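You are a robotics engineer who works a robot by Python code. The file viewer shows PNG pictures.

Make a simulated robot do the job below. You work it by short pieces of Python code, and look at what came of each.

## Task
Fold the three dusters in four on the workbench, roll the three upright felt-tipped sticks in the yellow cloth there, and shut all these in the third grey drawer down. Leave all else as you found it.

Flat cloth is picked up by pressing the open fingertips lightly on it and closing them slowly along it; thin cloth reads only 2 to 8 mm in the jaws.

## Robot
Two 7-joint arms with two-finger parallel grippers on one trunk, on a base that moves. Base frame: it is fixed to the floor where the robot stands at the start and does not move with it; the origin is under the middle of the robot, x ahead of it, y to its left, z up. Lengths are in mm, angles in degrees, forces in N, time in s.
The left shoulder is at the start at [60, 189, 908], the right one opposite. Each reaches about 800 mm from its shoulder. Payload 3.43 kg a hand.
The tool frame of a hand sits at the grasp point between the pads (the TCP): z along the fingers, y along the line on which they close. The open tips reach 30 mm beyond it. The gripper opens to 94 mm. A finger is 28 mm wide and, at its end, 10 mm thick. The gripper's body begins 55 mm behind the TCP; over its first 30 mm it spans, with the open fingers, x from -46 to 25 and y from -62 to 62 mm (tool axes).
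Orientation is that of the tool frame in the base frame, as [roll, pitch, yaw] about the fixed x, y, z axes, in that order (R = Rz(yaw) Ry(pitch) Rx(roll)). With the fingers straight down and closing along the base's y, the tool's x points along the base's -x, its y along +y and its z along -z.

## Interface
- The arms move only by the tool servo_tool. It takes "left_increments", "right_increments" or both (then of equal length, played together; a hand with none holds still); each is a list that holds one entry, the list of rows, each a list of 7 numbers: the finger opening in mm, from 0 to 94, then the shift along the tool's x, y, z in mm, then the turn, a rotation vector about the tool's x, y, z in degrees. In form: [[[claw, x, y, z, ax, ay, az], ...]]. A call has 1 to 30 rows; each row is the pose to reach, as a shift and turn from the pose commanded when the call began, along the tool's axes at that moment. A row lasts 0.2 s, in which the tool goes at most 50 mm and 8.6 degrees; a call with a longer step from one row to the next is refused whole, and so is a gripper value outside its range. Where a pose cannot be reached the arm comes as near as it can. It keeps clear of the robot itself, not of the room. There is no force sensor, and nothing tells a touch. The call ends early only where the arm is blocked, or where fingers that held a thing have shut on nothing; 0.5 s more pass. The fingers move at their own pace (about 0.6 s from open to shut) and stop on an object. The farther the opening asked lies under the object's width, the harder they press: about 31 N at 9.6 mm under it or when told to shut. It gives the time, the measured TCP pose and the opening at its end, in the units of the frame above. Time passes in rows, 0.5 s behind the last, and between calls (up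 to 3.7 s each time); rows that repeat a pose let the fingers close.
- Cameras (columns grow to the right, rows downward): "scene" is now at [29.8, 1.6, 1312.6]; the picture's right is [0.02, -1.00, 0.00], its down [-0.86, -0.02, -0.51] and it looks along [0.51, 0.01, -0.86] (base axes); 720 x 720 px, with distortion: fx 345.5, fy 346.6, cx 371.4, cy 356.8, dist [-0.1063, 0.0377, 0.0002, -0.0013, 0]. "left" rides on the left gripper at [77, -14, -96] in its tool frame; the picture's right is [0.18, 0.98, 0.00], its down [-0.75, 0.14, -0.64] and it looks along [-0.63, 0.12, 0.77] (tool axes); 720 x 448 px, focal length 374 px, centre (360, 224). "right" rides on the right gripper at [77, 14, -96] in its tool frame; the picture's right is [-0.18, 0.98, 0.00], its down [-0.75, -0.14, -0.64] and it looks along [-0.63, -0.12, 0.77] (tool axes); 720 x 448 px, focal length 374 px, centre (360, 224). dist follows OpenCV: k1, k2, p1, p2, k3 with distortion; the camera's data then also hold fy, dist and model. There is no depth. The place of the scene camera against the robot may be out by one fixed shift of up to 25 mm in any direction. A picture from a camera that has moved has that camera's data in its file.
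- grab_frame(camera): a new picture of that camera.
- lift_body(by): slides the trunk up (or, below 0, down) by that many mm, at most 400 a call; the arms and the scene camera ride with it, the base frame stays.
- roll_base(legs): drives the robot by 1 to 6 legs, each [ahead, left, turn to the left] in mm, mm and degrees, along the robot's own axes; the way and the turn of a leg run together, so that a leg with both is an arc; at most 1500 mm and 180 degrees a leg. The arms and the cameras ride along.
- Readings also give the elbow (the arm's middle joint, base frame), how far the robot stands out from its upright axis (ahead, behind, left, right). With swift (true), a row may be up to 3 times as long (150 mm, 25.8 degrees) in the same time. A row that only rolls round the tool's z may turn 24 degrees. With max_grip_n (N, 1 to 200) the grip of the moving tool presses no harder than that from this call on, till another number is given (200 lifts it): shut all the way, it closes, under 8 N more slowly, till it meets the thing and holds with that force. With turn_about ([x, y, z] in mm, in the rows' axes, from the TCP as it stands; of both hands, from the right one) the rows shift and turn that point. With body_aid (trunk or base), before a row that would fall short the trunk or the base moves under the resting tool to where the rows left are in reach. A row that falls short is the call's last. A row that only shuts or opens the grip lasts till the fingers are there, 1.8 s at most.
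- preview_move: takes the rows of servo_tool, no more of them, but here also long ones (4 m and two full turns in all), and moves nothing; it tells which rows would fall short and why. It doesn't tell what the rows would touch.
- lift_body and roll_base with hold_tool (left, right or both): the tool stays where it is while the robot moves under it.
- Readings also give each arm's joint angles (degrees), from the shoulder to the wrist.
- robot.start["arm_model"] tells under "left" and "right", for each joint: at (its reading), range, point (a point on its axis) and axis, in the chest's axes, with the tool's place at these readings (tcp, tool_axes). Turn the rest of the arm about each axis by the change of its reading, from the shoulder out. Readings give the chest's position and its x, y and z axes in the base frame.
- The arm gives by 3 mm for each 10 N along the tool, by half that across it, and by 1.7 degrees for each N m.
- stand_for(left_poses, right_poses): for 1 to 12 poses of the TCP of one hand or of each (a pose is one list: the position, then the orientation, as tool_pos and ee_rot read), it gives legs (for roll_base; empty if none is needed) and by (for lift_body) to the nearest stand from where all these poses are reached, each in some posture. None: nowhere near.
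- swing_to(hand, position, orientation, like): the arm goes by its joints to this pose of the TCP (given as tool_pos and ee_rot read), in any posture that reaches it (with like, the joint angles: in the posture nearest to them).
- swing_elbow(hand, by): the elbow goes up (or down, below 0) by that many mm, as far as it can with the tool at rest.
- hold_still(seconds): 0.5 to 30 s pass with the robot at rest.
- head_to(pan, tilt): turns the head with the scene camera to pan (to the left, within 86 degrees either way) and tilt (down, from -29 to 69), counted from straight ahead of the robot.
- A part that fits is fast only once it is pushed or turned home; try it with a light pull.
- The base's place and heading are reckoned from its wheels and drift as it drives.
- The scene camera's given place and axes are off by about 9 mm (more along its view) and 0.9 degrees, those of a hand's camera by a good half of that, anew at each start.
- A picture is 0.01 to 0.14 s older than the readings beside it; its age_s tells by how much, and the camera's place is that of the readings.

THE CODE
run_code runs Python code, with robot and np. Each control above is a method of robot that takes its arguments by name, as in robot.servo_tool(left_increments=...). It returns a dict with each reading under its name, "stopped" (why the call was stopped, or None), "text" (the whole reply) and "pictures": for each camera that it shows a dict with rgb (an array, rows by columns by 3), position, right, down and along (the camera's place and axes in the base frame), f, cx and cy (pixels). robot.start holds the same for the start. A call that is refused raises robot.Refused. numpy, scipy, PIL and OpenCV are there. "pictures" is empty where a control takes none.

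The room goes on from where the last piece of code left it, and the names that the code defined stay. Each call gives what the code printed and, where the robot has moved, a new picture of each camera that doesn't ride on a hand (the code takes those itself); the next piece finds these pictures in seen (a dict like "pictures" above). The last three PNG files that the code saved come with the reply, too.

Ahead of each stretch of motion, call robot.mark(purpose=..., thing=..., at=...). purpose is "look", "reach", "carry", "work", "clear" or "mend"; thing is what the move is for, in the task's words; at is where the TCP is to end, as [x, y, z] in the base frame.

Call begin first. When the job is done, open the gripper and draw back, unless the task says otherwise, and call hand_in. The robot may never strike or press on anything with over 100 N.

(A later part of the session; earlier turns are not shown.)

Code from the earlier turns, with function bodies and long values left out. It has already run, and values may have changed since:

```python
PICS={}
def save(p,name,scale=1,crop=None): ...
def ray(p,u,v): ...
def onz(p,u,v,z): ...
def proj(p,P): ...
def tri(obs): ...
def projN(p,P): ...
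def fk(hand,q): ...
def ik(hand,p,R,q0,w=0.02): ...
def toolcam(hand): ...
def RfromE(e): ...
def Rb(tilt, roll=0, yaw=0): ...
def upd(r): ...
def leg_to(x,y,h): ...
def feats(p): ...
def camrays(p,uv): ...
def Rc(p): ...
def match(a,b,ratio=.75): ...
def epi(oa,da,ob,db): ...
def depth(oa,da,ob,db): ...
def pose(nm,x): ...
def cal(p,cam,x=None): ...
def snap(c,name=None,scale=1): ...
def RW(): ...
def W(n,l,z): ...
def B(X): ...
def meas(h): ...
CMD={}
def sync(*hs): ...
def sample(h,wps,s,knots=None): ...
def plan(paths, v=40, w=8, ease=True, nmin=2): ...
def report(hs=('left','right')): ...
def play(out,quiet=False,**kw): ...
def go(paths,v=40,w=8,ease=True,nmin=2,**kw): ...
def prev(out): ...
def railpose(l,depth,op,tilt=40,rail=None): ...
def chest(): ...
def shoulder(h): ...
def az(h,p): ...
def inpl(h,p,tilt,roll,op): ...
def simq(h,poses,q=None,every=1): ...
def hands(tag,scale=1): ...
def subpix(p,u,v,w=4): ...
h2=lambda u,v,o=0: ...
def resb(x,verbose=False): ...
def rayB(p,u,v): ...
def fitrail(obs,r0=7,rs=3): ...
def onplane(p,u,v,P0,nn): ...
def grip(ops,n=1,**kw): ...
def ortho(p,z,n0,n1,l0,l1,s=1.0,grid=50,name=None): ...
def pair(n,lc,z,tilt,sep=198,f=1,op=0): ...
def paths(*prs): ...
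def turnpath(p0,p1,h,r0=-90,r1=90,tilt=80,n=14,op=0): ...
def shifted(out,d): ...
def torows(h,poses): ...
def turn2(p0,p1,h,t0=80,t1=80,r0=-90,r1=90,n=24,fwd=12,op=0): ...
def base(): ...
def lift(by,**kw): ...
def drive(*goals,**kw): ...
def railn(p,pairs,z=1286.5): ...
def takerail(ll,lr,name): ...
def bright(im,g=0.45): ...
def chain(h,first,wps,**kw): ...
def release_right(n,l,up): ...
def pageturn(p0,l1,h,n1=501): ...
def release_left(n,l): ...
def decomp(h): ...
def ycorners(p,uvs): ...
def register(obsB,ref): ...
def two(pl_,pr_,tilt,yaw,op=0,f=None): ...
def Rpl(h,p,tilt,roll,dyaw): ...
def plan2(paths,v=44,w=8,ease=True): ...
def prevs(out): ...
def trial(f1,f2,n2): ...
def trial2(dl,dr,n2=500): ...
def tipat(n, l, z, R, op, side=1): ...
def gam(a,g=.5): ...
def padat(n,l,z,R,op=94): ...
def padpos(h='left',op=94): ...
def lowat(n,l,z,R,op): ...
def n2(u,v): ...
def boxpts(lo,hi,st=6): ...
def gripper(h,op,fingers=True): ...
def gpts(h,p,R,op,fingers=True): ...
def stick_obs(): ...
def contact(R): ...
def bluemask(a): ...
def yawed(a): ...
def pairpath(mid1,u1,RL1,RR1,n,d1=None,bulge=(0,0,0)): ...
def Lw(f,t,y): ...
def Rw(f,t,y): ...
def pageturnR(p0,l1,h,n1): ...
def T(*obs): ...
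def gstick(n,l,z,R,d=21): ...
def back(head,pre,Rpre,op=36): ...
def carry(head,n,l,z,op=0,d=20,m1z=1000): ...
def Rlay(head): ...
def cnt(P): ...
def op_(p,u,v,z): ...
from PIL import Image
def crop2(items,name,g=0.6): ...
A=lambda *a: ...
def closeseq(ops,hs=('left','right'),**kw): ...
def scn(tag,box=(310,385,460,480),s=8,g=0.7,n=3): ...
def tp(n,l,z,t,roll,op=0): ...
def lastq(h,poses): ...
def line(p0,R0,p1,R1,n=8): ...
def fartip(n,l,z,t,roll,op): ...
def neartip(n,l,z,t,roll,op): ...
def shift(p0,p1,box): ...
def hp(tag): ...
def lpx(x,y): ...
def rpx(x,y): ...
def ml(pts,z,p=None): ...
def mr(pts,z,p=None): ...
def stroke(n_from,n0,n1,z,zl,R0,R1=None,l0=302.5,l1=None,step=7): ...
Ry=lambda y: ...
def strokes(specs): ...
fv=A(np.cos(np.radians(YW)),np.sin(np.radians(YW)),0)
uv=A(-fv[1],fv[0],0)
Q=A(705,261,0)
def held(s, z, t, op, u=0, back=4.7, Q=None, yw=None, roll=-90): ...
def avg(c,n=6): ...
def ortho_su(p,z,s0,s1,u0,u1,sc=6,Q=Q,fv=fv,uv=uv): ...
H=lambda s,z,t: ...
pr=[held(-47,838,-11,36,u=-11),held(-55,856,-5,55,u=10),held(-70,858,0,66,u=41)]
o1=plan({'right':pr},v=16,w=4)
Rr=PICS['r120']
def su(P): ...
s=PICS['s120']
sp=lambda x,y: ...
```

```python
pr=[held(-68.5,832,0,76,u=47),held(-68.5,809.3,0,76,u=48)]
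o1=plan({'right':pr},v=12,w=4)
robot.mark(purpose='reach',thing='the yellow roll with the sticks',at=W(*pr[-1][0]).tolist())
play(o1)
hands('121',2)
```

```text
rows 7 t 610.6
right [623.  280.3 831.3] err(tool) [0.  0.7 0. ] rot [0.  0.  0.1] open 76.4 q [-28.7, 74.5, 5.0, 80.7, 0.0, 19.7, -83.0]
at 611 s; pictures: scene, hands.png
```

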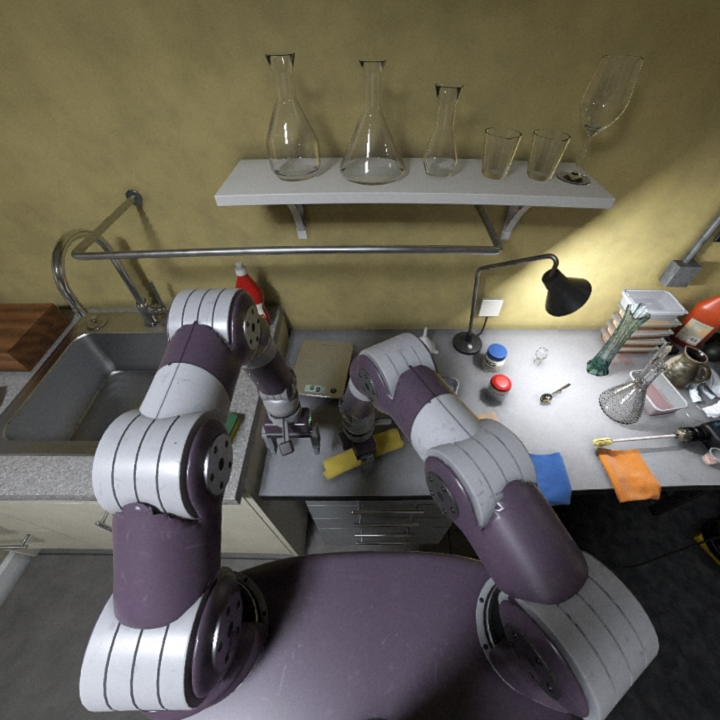

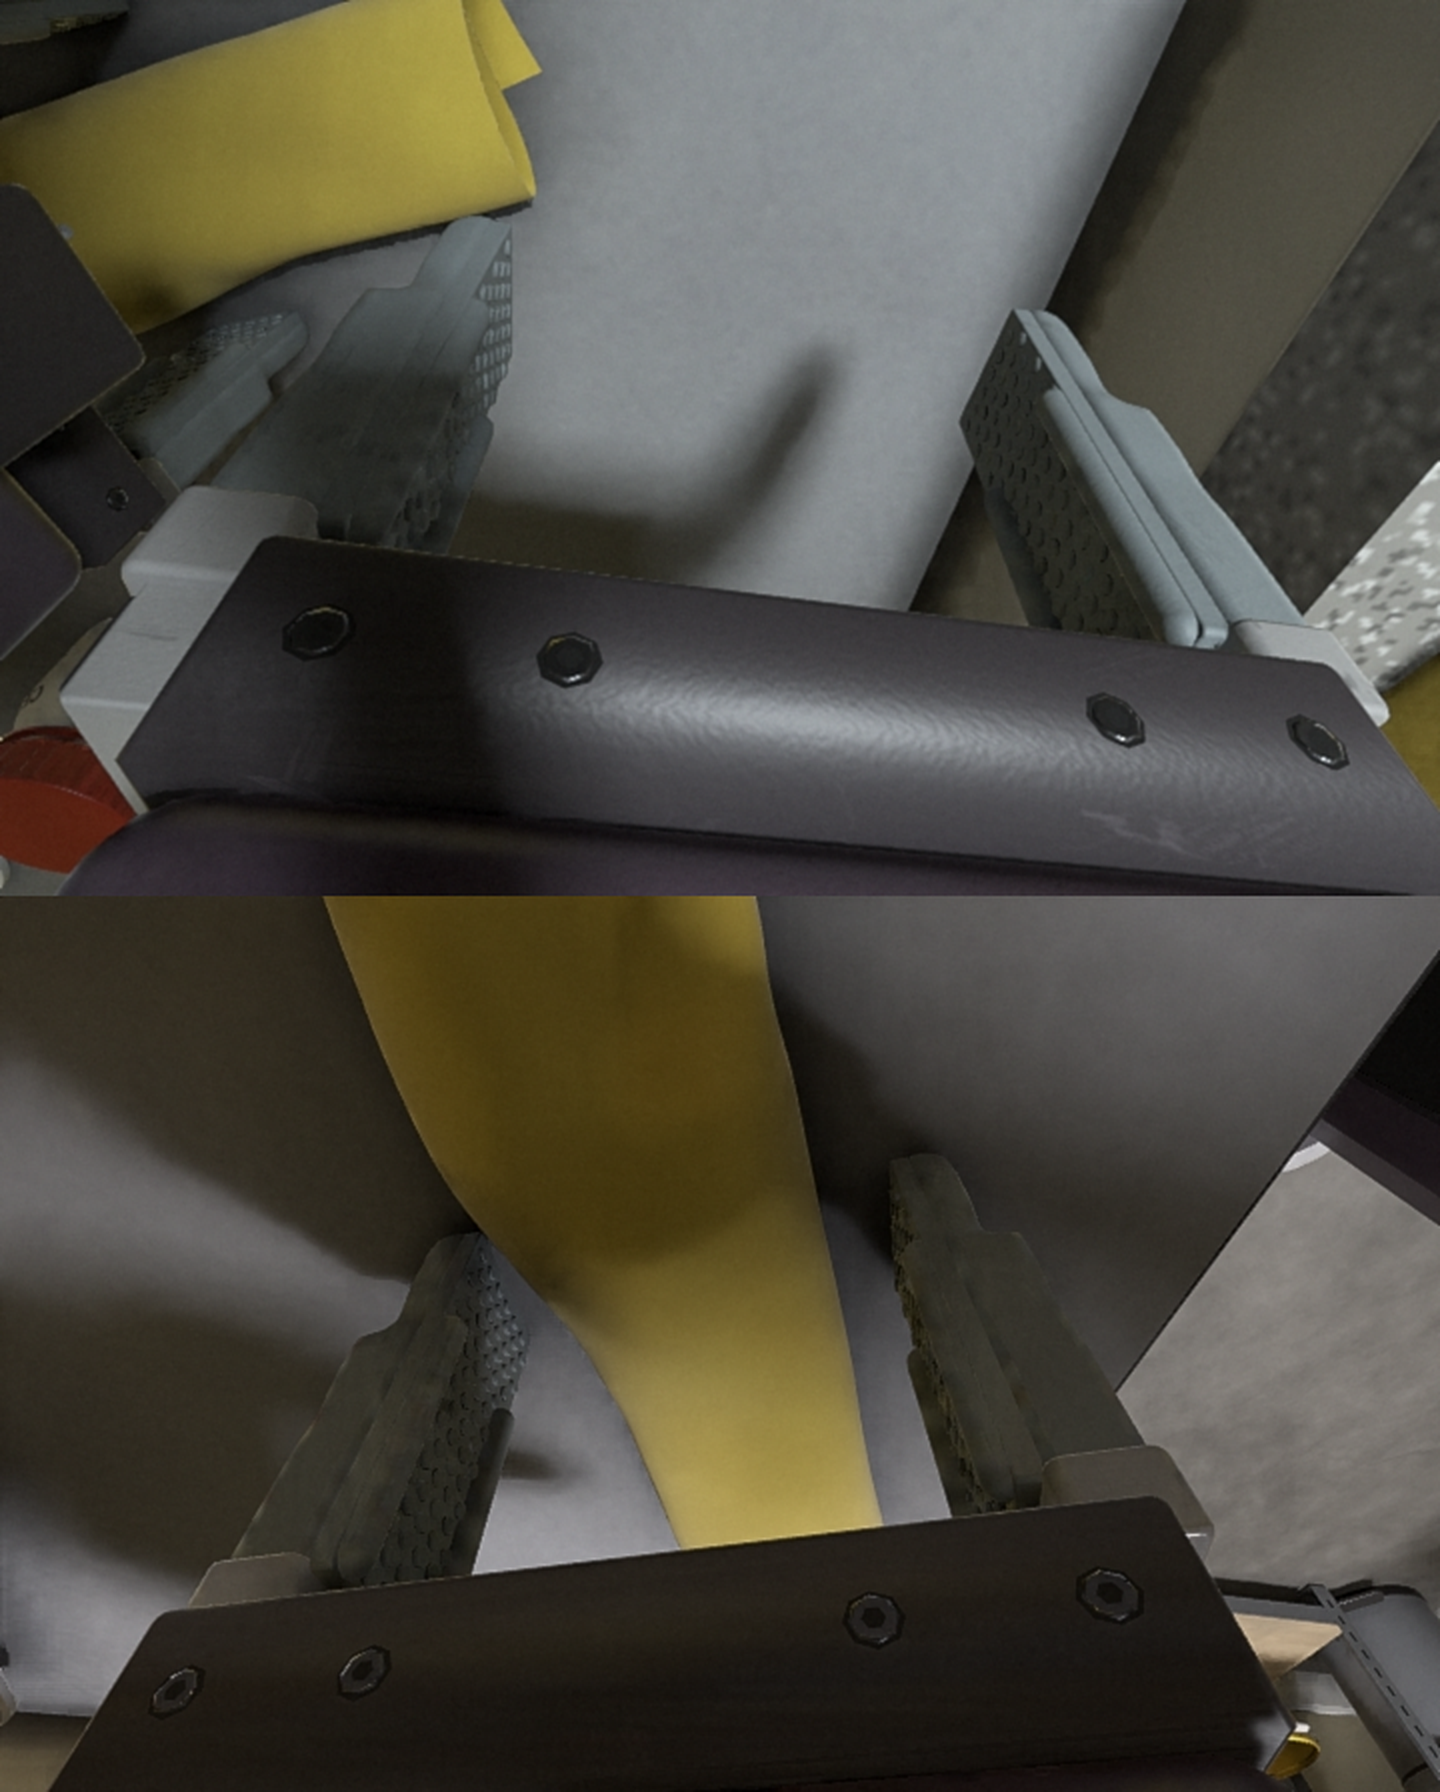

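```python
robot.mark(purpose='mend',thing='set the yellow roll square to roll it again tighter',at=W(700,300,832).tolist())
closeseq([40],hs=('right',),max_grip_n=8)
hands('122',2); s=scn('122',box=(290,395,440,490))
```

```text
rows 1 t 613.6
right [623.2 280.6 831.3] err(tool) [-0.2  0.4  0. ] rot [-0.   0.4  0.1] open 37.6 q [-28.9, 74.5, 5.0, 80.5, -1.1, 19.9, -81.7]
at 614 s; pictures: scene, hands.png, sc.png
```

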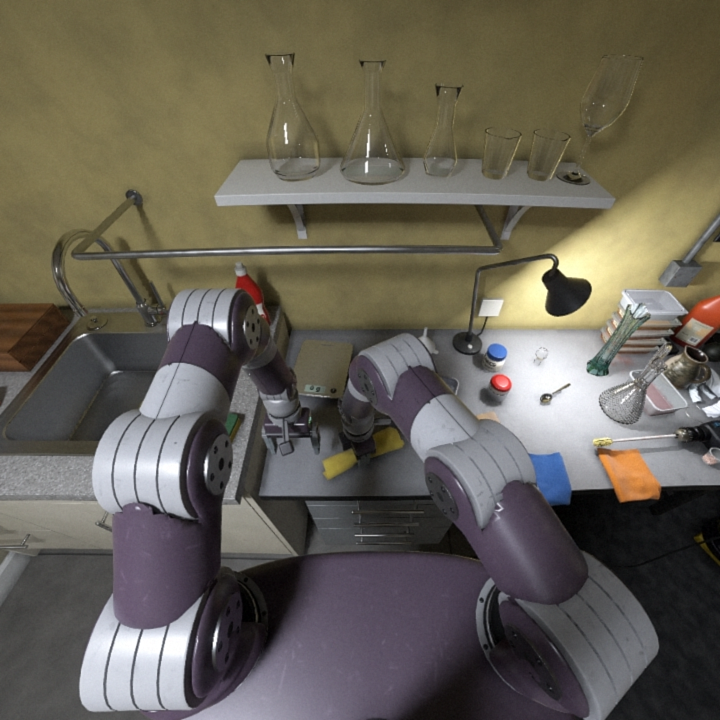

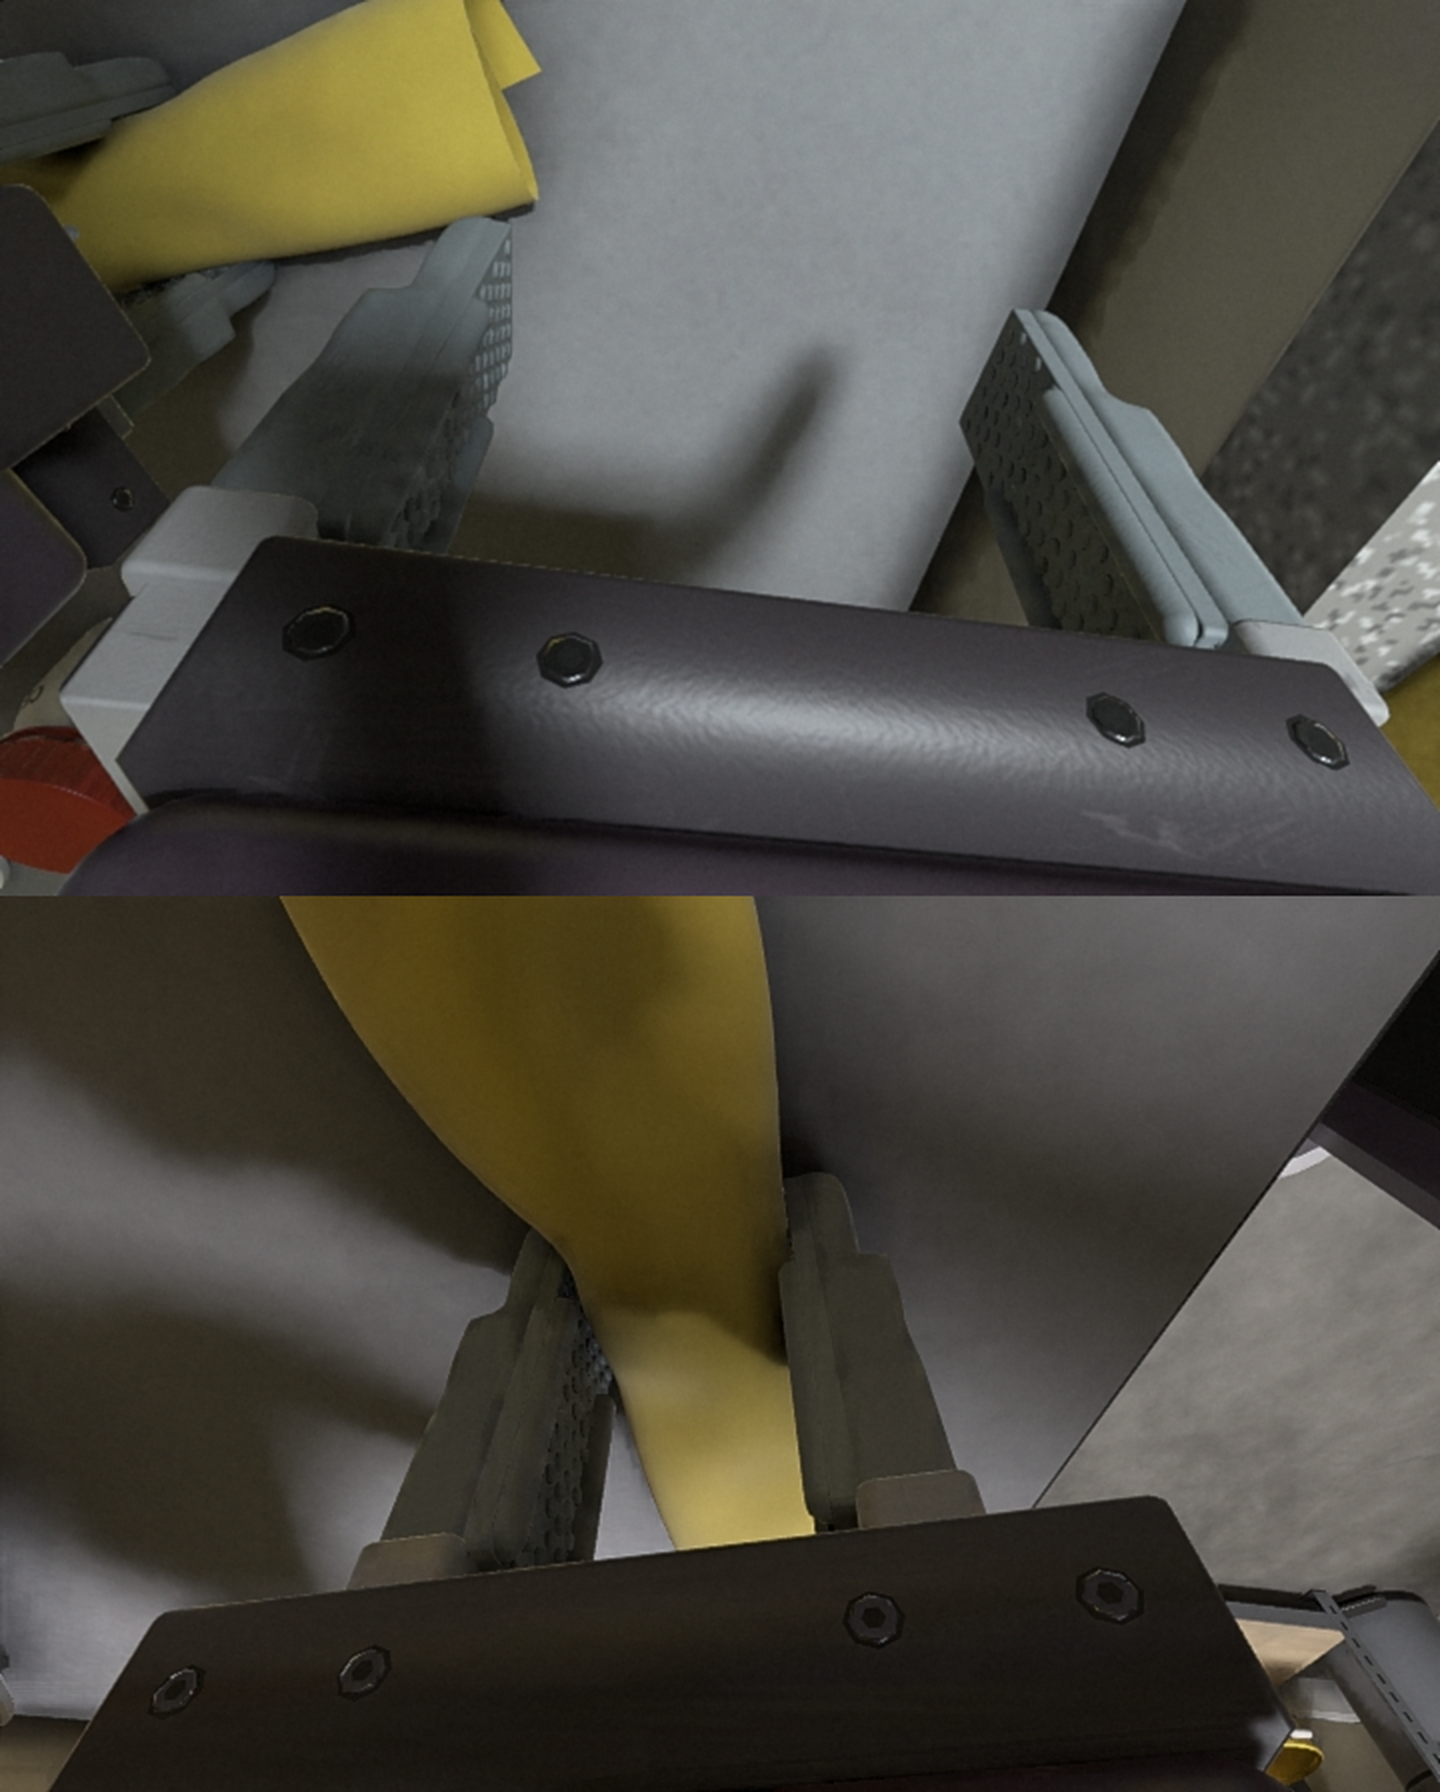

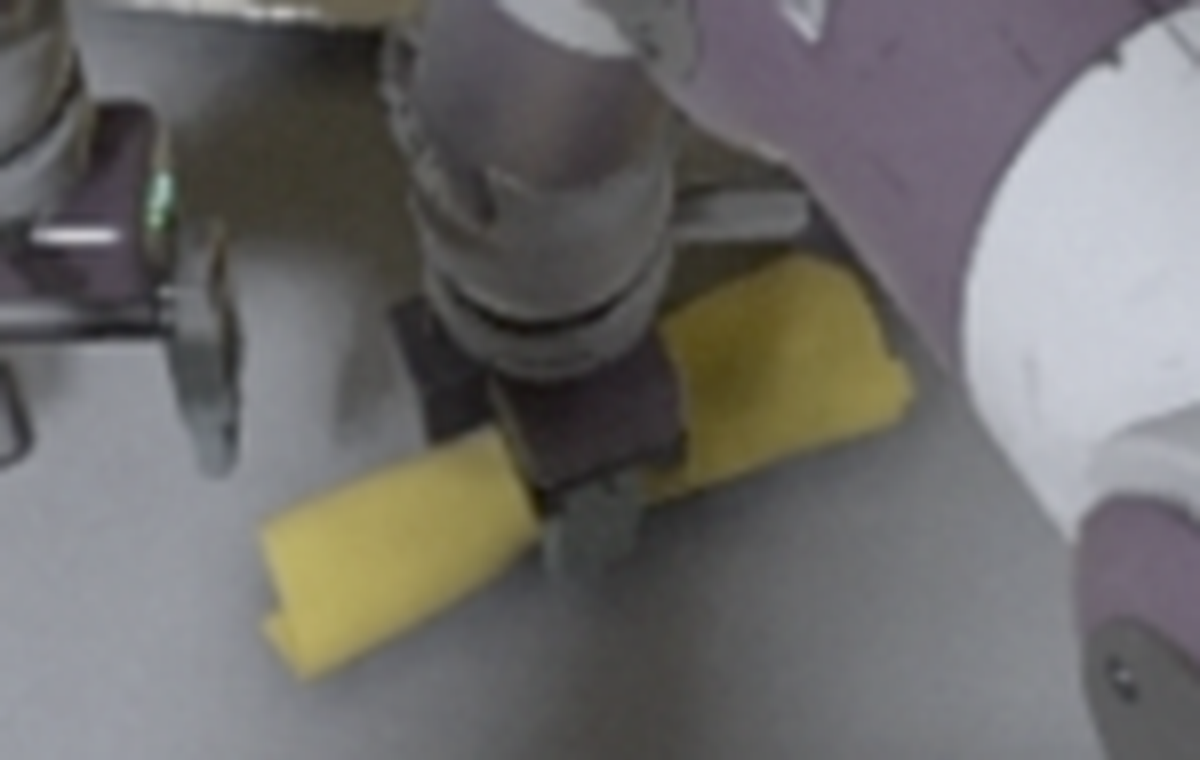

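```python
report()
closeseq([0],hs=('right',),max_grip_n=8)
o1=plan({'right':[(A(630,283,833),Rb(0,-90,19.5),0),(A(702,308,833),Rb(0,-90,-2),0)]},v=11,w=3.2)
prevs(o1)
robot.mark(purpose='mend',thing='set the yellow roll square to roll it again tighter',at=W(702,308,833).tolist())
play(o1)
hands('123',2); s=scn('123',box=(290,385,440,480))
```

```text
left [604.2 434.8 905.8] err(tool) [ 0.9  2.8 -0.7] rot [0.2 0.  0. ] open 91.6 q [-1.7, 48.7, 23.9, 91.7, 1.1, 21.6, 1.0]
right [623.2 280.6 831.3] err(tool) [-0.2  0.4  0. ] rot [-0.   0.4  0.1] open 37.6 q [-28.9, 74.5, 5.0, 80.5, -1.1, 19.9, -81.7]
rows 1 t 615.3
right [623.  280.  831.4] err(tool) [ 0.2  0.8 -0.1] rot [-0.1  0.1  0.1] open 21.2 q [-28.8, 74.5, 5.1, 80.5, -0.4, 19.9, -82.5]
rows 10 t 618.7
right [701.8 308.  832.7] err(tool) [0.  0.2 0.3] rot [-0.1  0.1  0. ] open 20.8 q [-27.3, 89.9, -4.5, 53.9, -0.1, 40.8, -60.8]
at 619 s; pictures: scene, hands.png, sc.png
```

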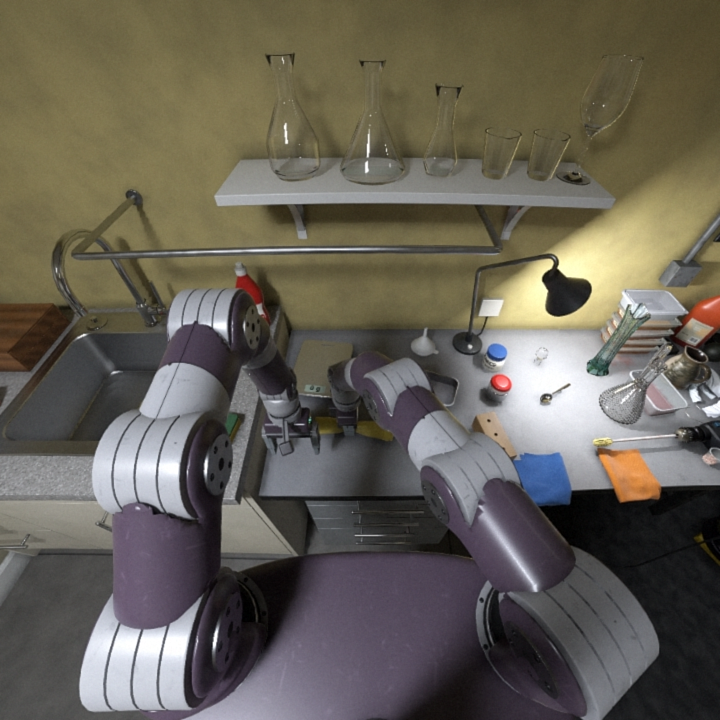

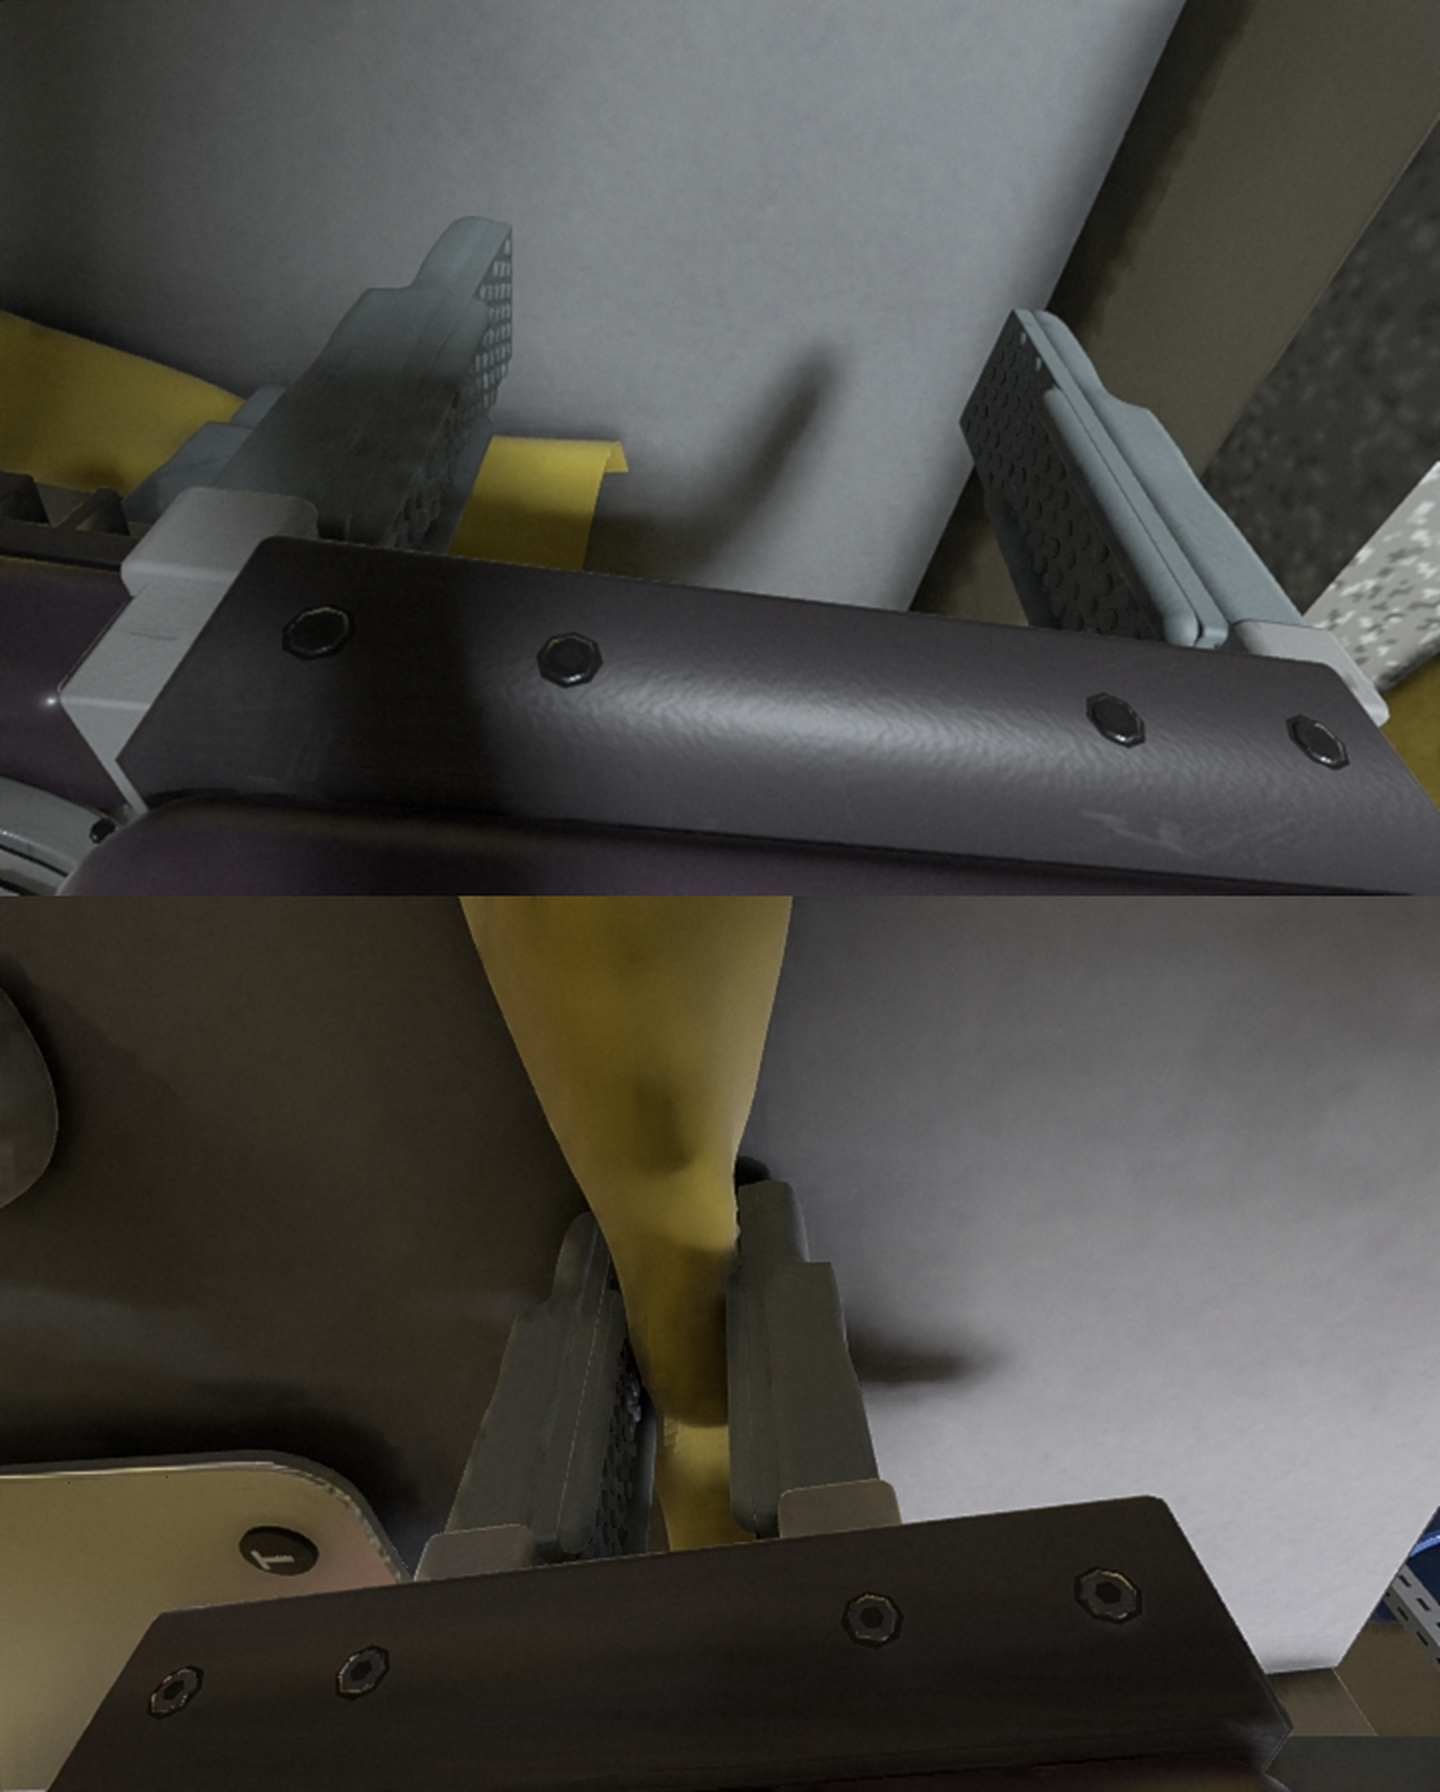

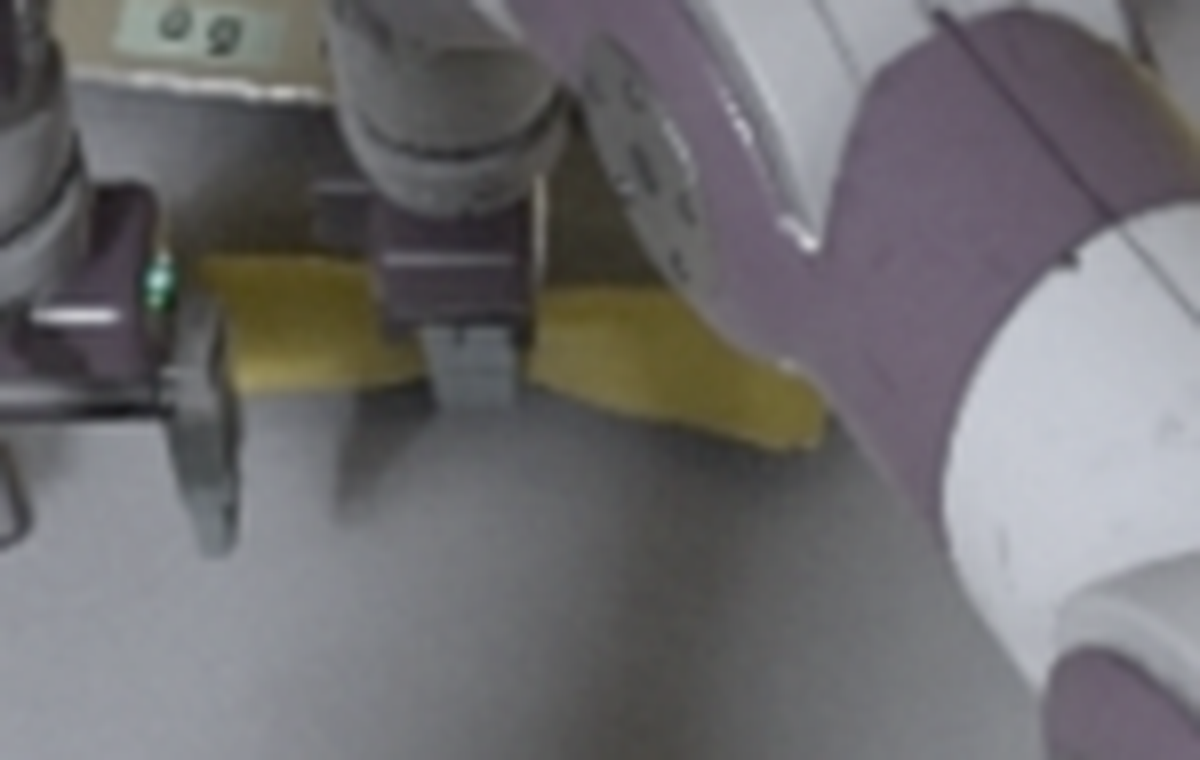

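```python
import inspect
report()
```

```text
left [604.2 434.8 905.8] err(tool) [ 0.9  2.8 -0.7] rot [0.2 0.  0. ] open 91.6 q [-1.7, 48.7, 23.9, 91.8, 1.1, 21.5, 1.0]
right [701.8 308.  832.7] err(tool) [0.  0.2 0.3] rot [-0.1  0.1  0. ] open 20.8 q [-27.3, 89.9, -4.5, 53.9, -0.1, 40.8, -60.8]
at 619 s; pictures: none, as the robot has not moved
```

```python
L,Rr=hp('124'); p=scn('124')
im=np.concatenate([L['rgb'],Rr['rgb']],0); Image.fromarray(im).save('a.png')
```

```text
at 619 s; pictures: c.png, sc.png, a.png
```

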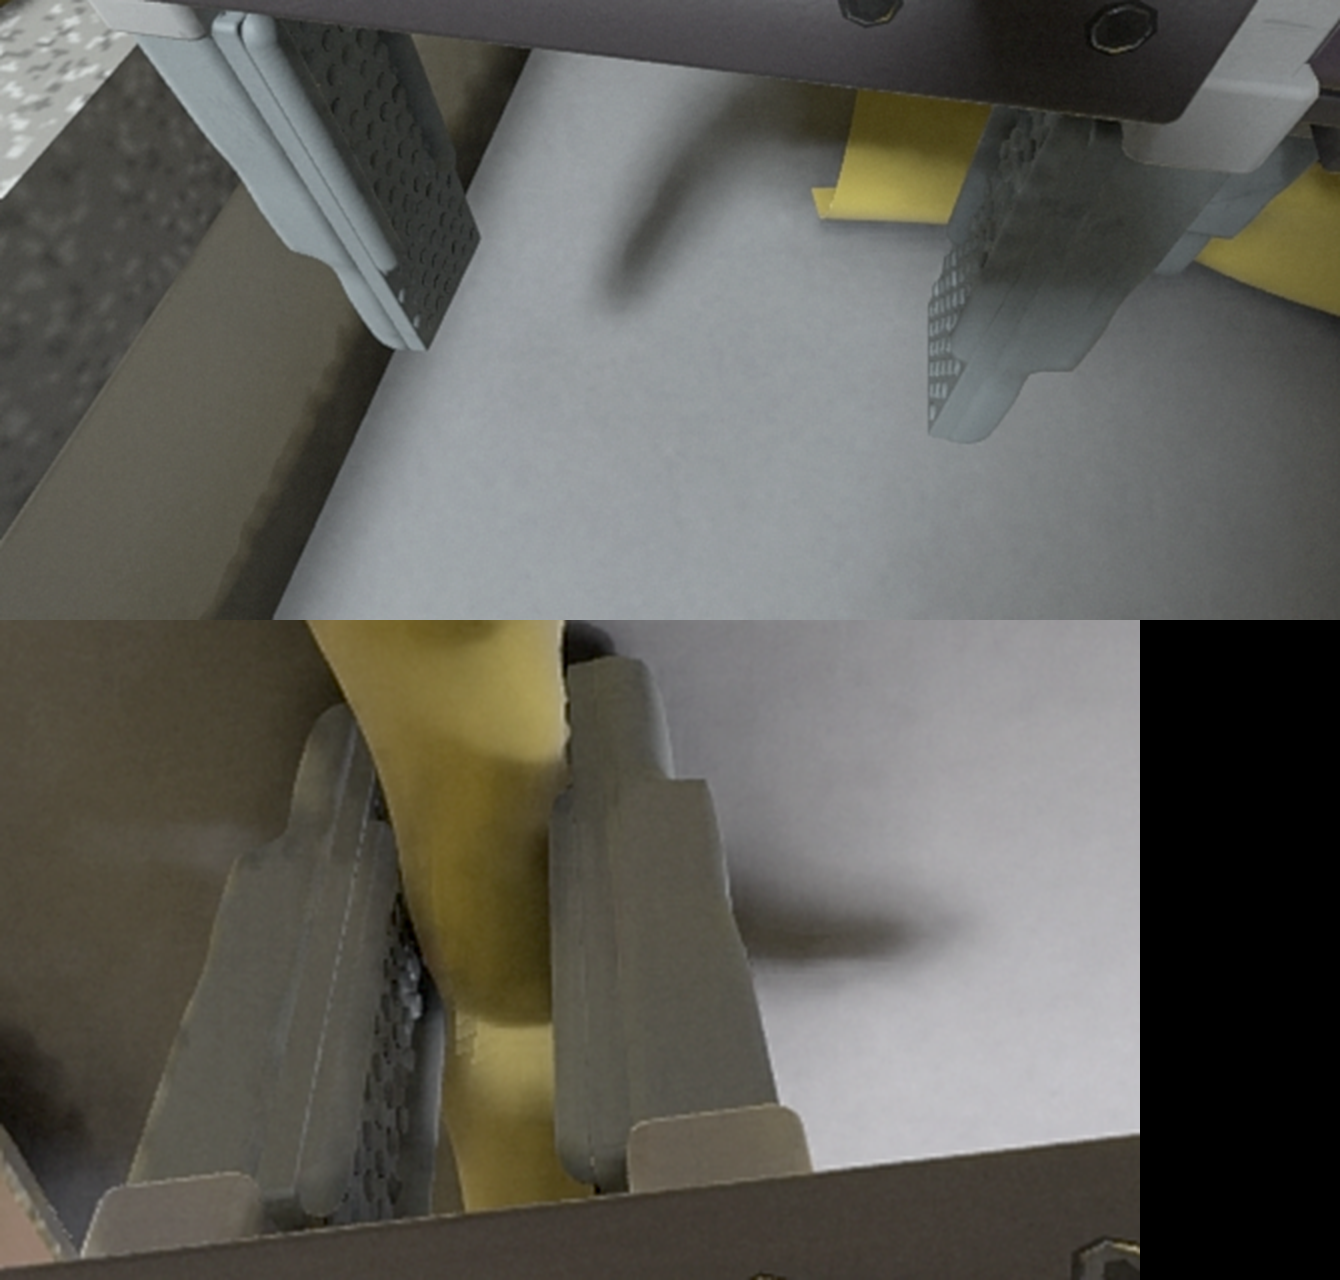

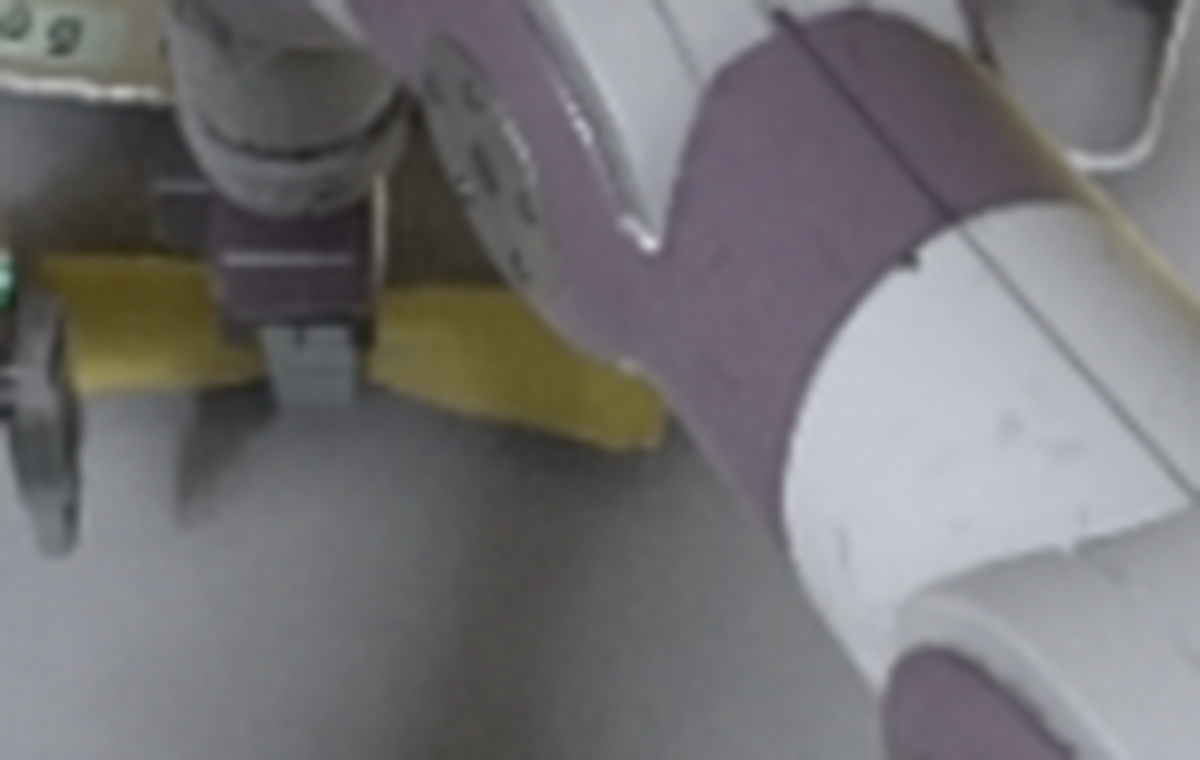

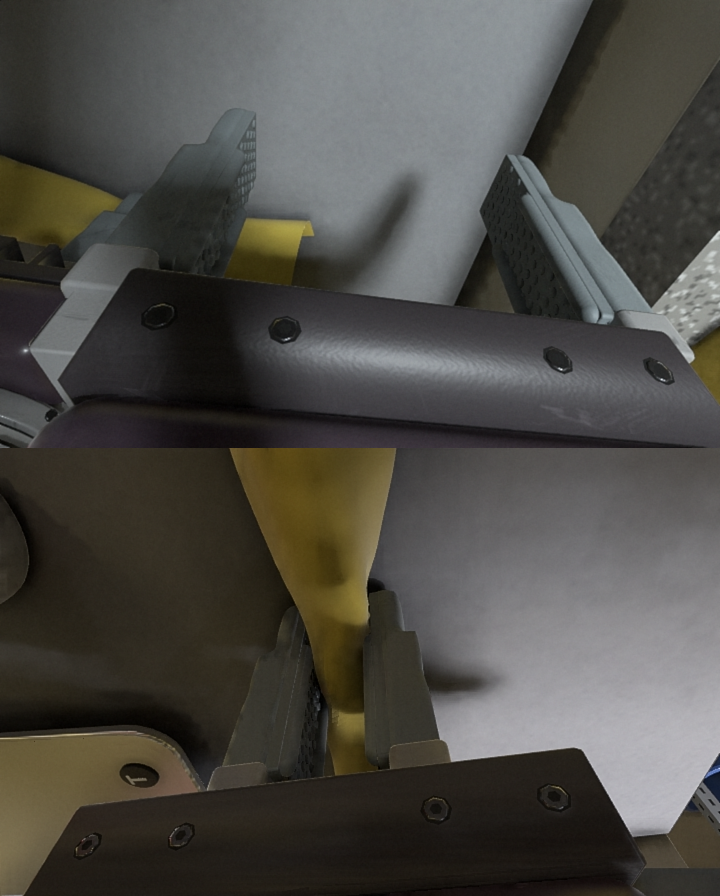

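```python
R90=Rb(0,-90,0); Rc=CMD['right'][1]
robot.mark(purpose='clear',thing='yellow cloth roll',at=W(665,140,868).tolist())
rows=[(A(702,308,833.2),Rc,40),(A(702,308,833.6),Rc,60),(A(702,308,835),Rc,76),(A(702,308,840),Rc,76),(A(702,307,852),Rc,76),(A(701,301,868),Rc,80)]
sv=[x.copy() if hasattr(x,'copy') else x for x in CMD['right']]
CMD['right']=[rows[-1][0],Rc,80]
o=plan({'right':[(A(692,260,884),R90,94),(A(675,185,882),R90,94),(A(665,140,868),R90,94)]},v=32,w=8)
CMD['right']=sv
rows+=o['right']
simq('right',rows,every=3)
play({'right':rows})
L,Rr=hp('125'); p=scn('125',box=(300,370,470,490),s=7)
im=np.concatenate([L['rgb'],Rr['rgb']],0); Image.fromarray(im).save('a.png')
```

```text
right 0 [702. 308. 833.] [-27  91  -5  53   0  41 -61] 0.0
right 3 [702. 308. 840.] [-27  89  -5  54   0  41 -61] 0.0
right 6 [699. 291. 873.] [-26  80  -3  64   0  38 -63] 0.0
right 9 [683. 221. 883.] [-19  71   2  78   0  29 -72] 0.0
right 12 [667. 150. 872.] [-11  68   6  86   0  21 -80] 0.0
right 13 [665. 140. 868.] [ -9  68   6  86   0  20 -81] 0.0
rows 14 t 622.2
right [663.5 139.  867.7] err(tool) [1.  1.5 0.3] rot [-0.1 -0.   0.3] open 93.6 q [-9.4, 66.3, 8.0, 85.6, 0.1, 20.0, -80.7]
at 622 s; pictures: scene, c.png, sc.png, a.png
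```

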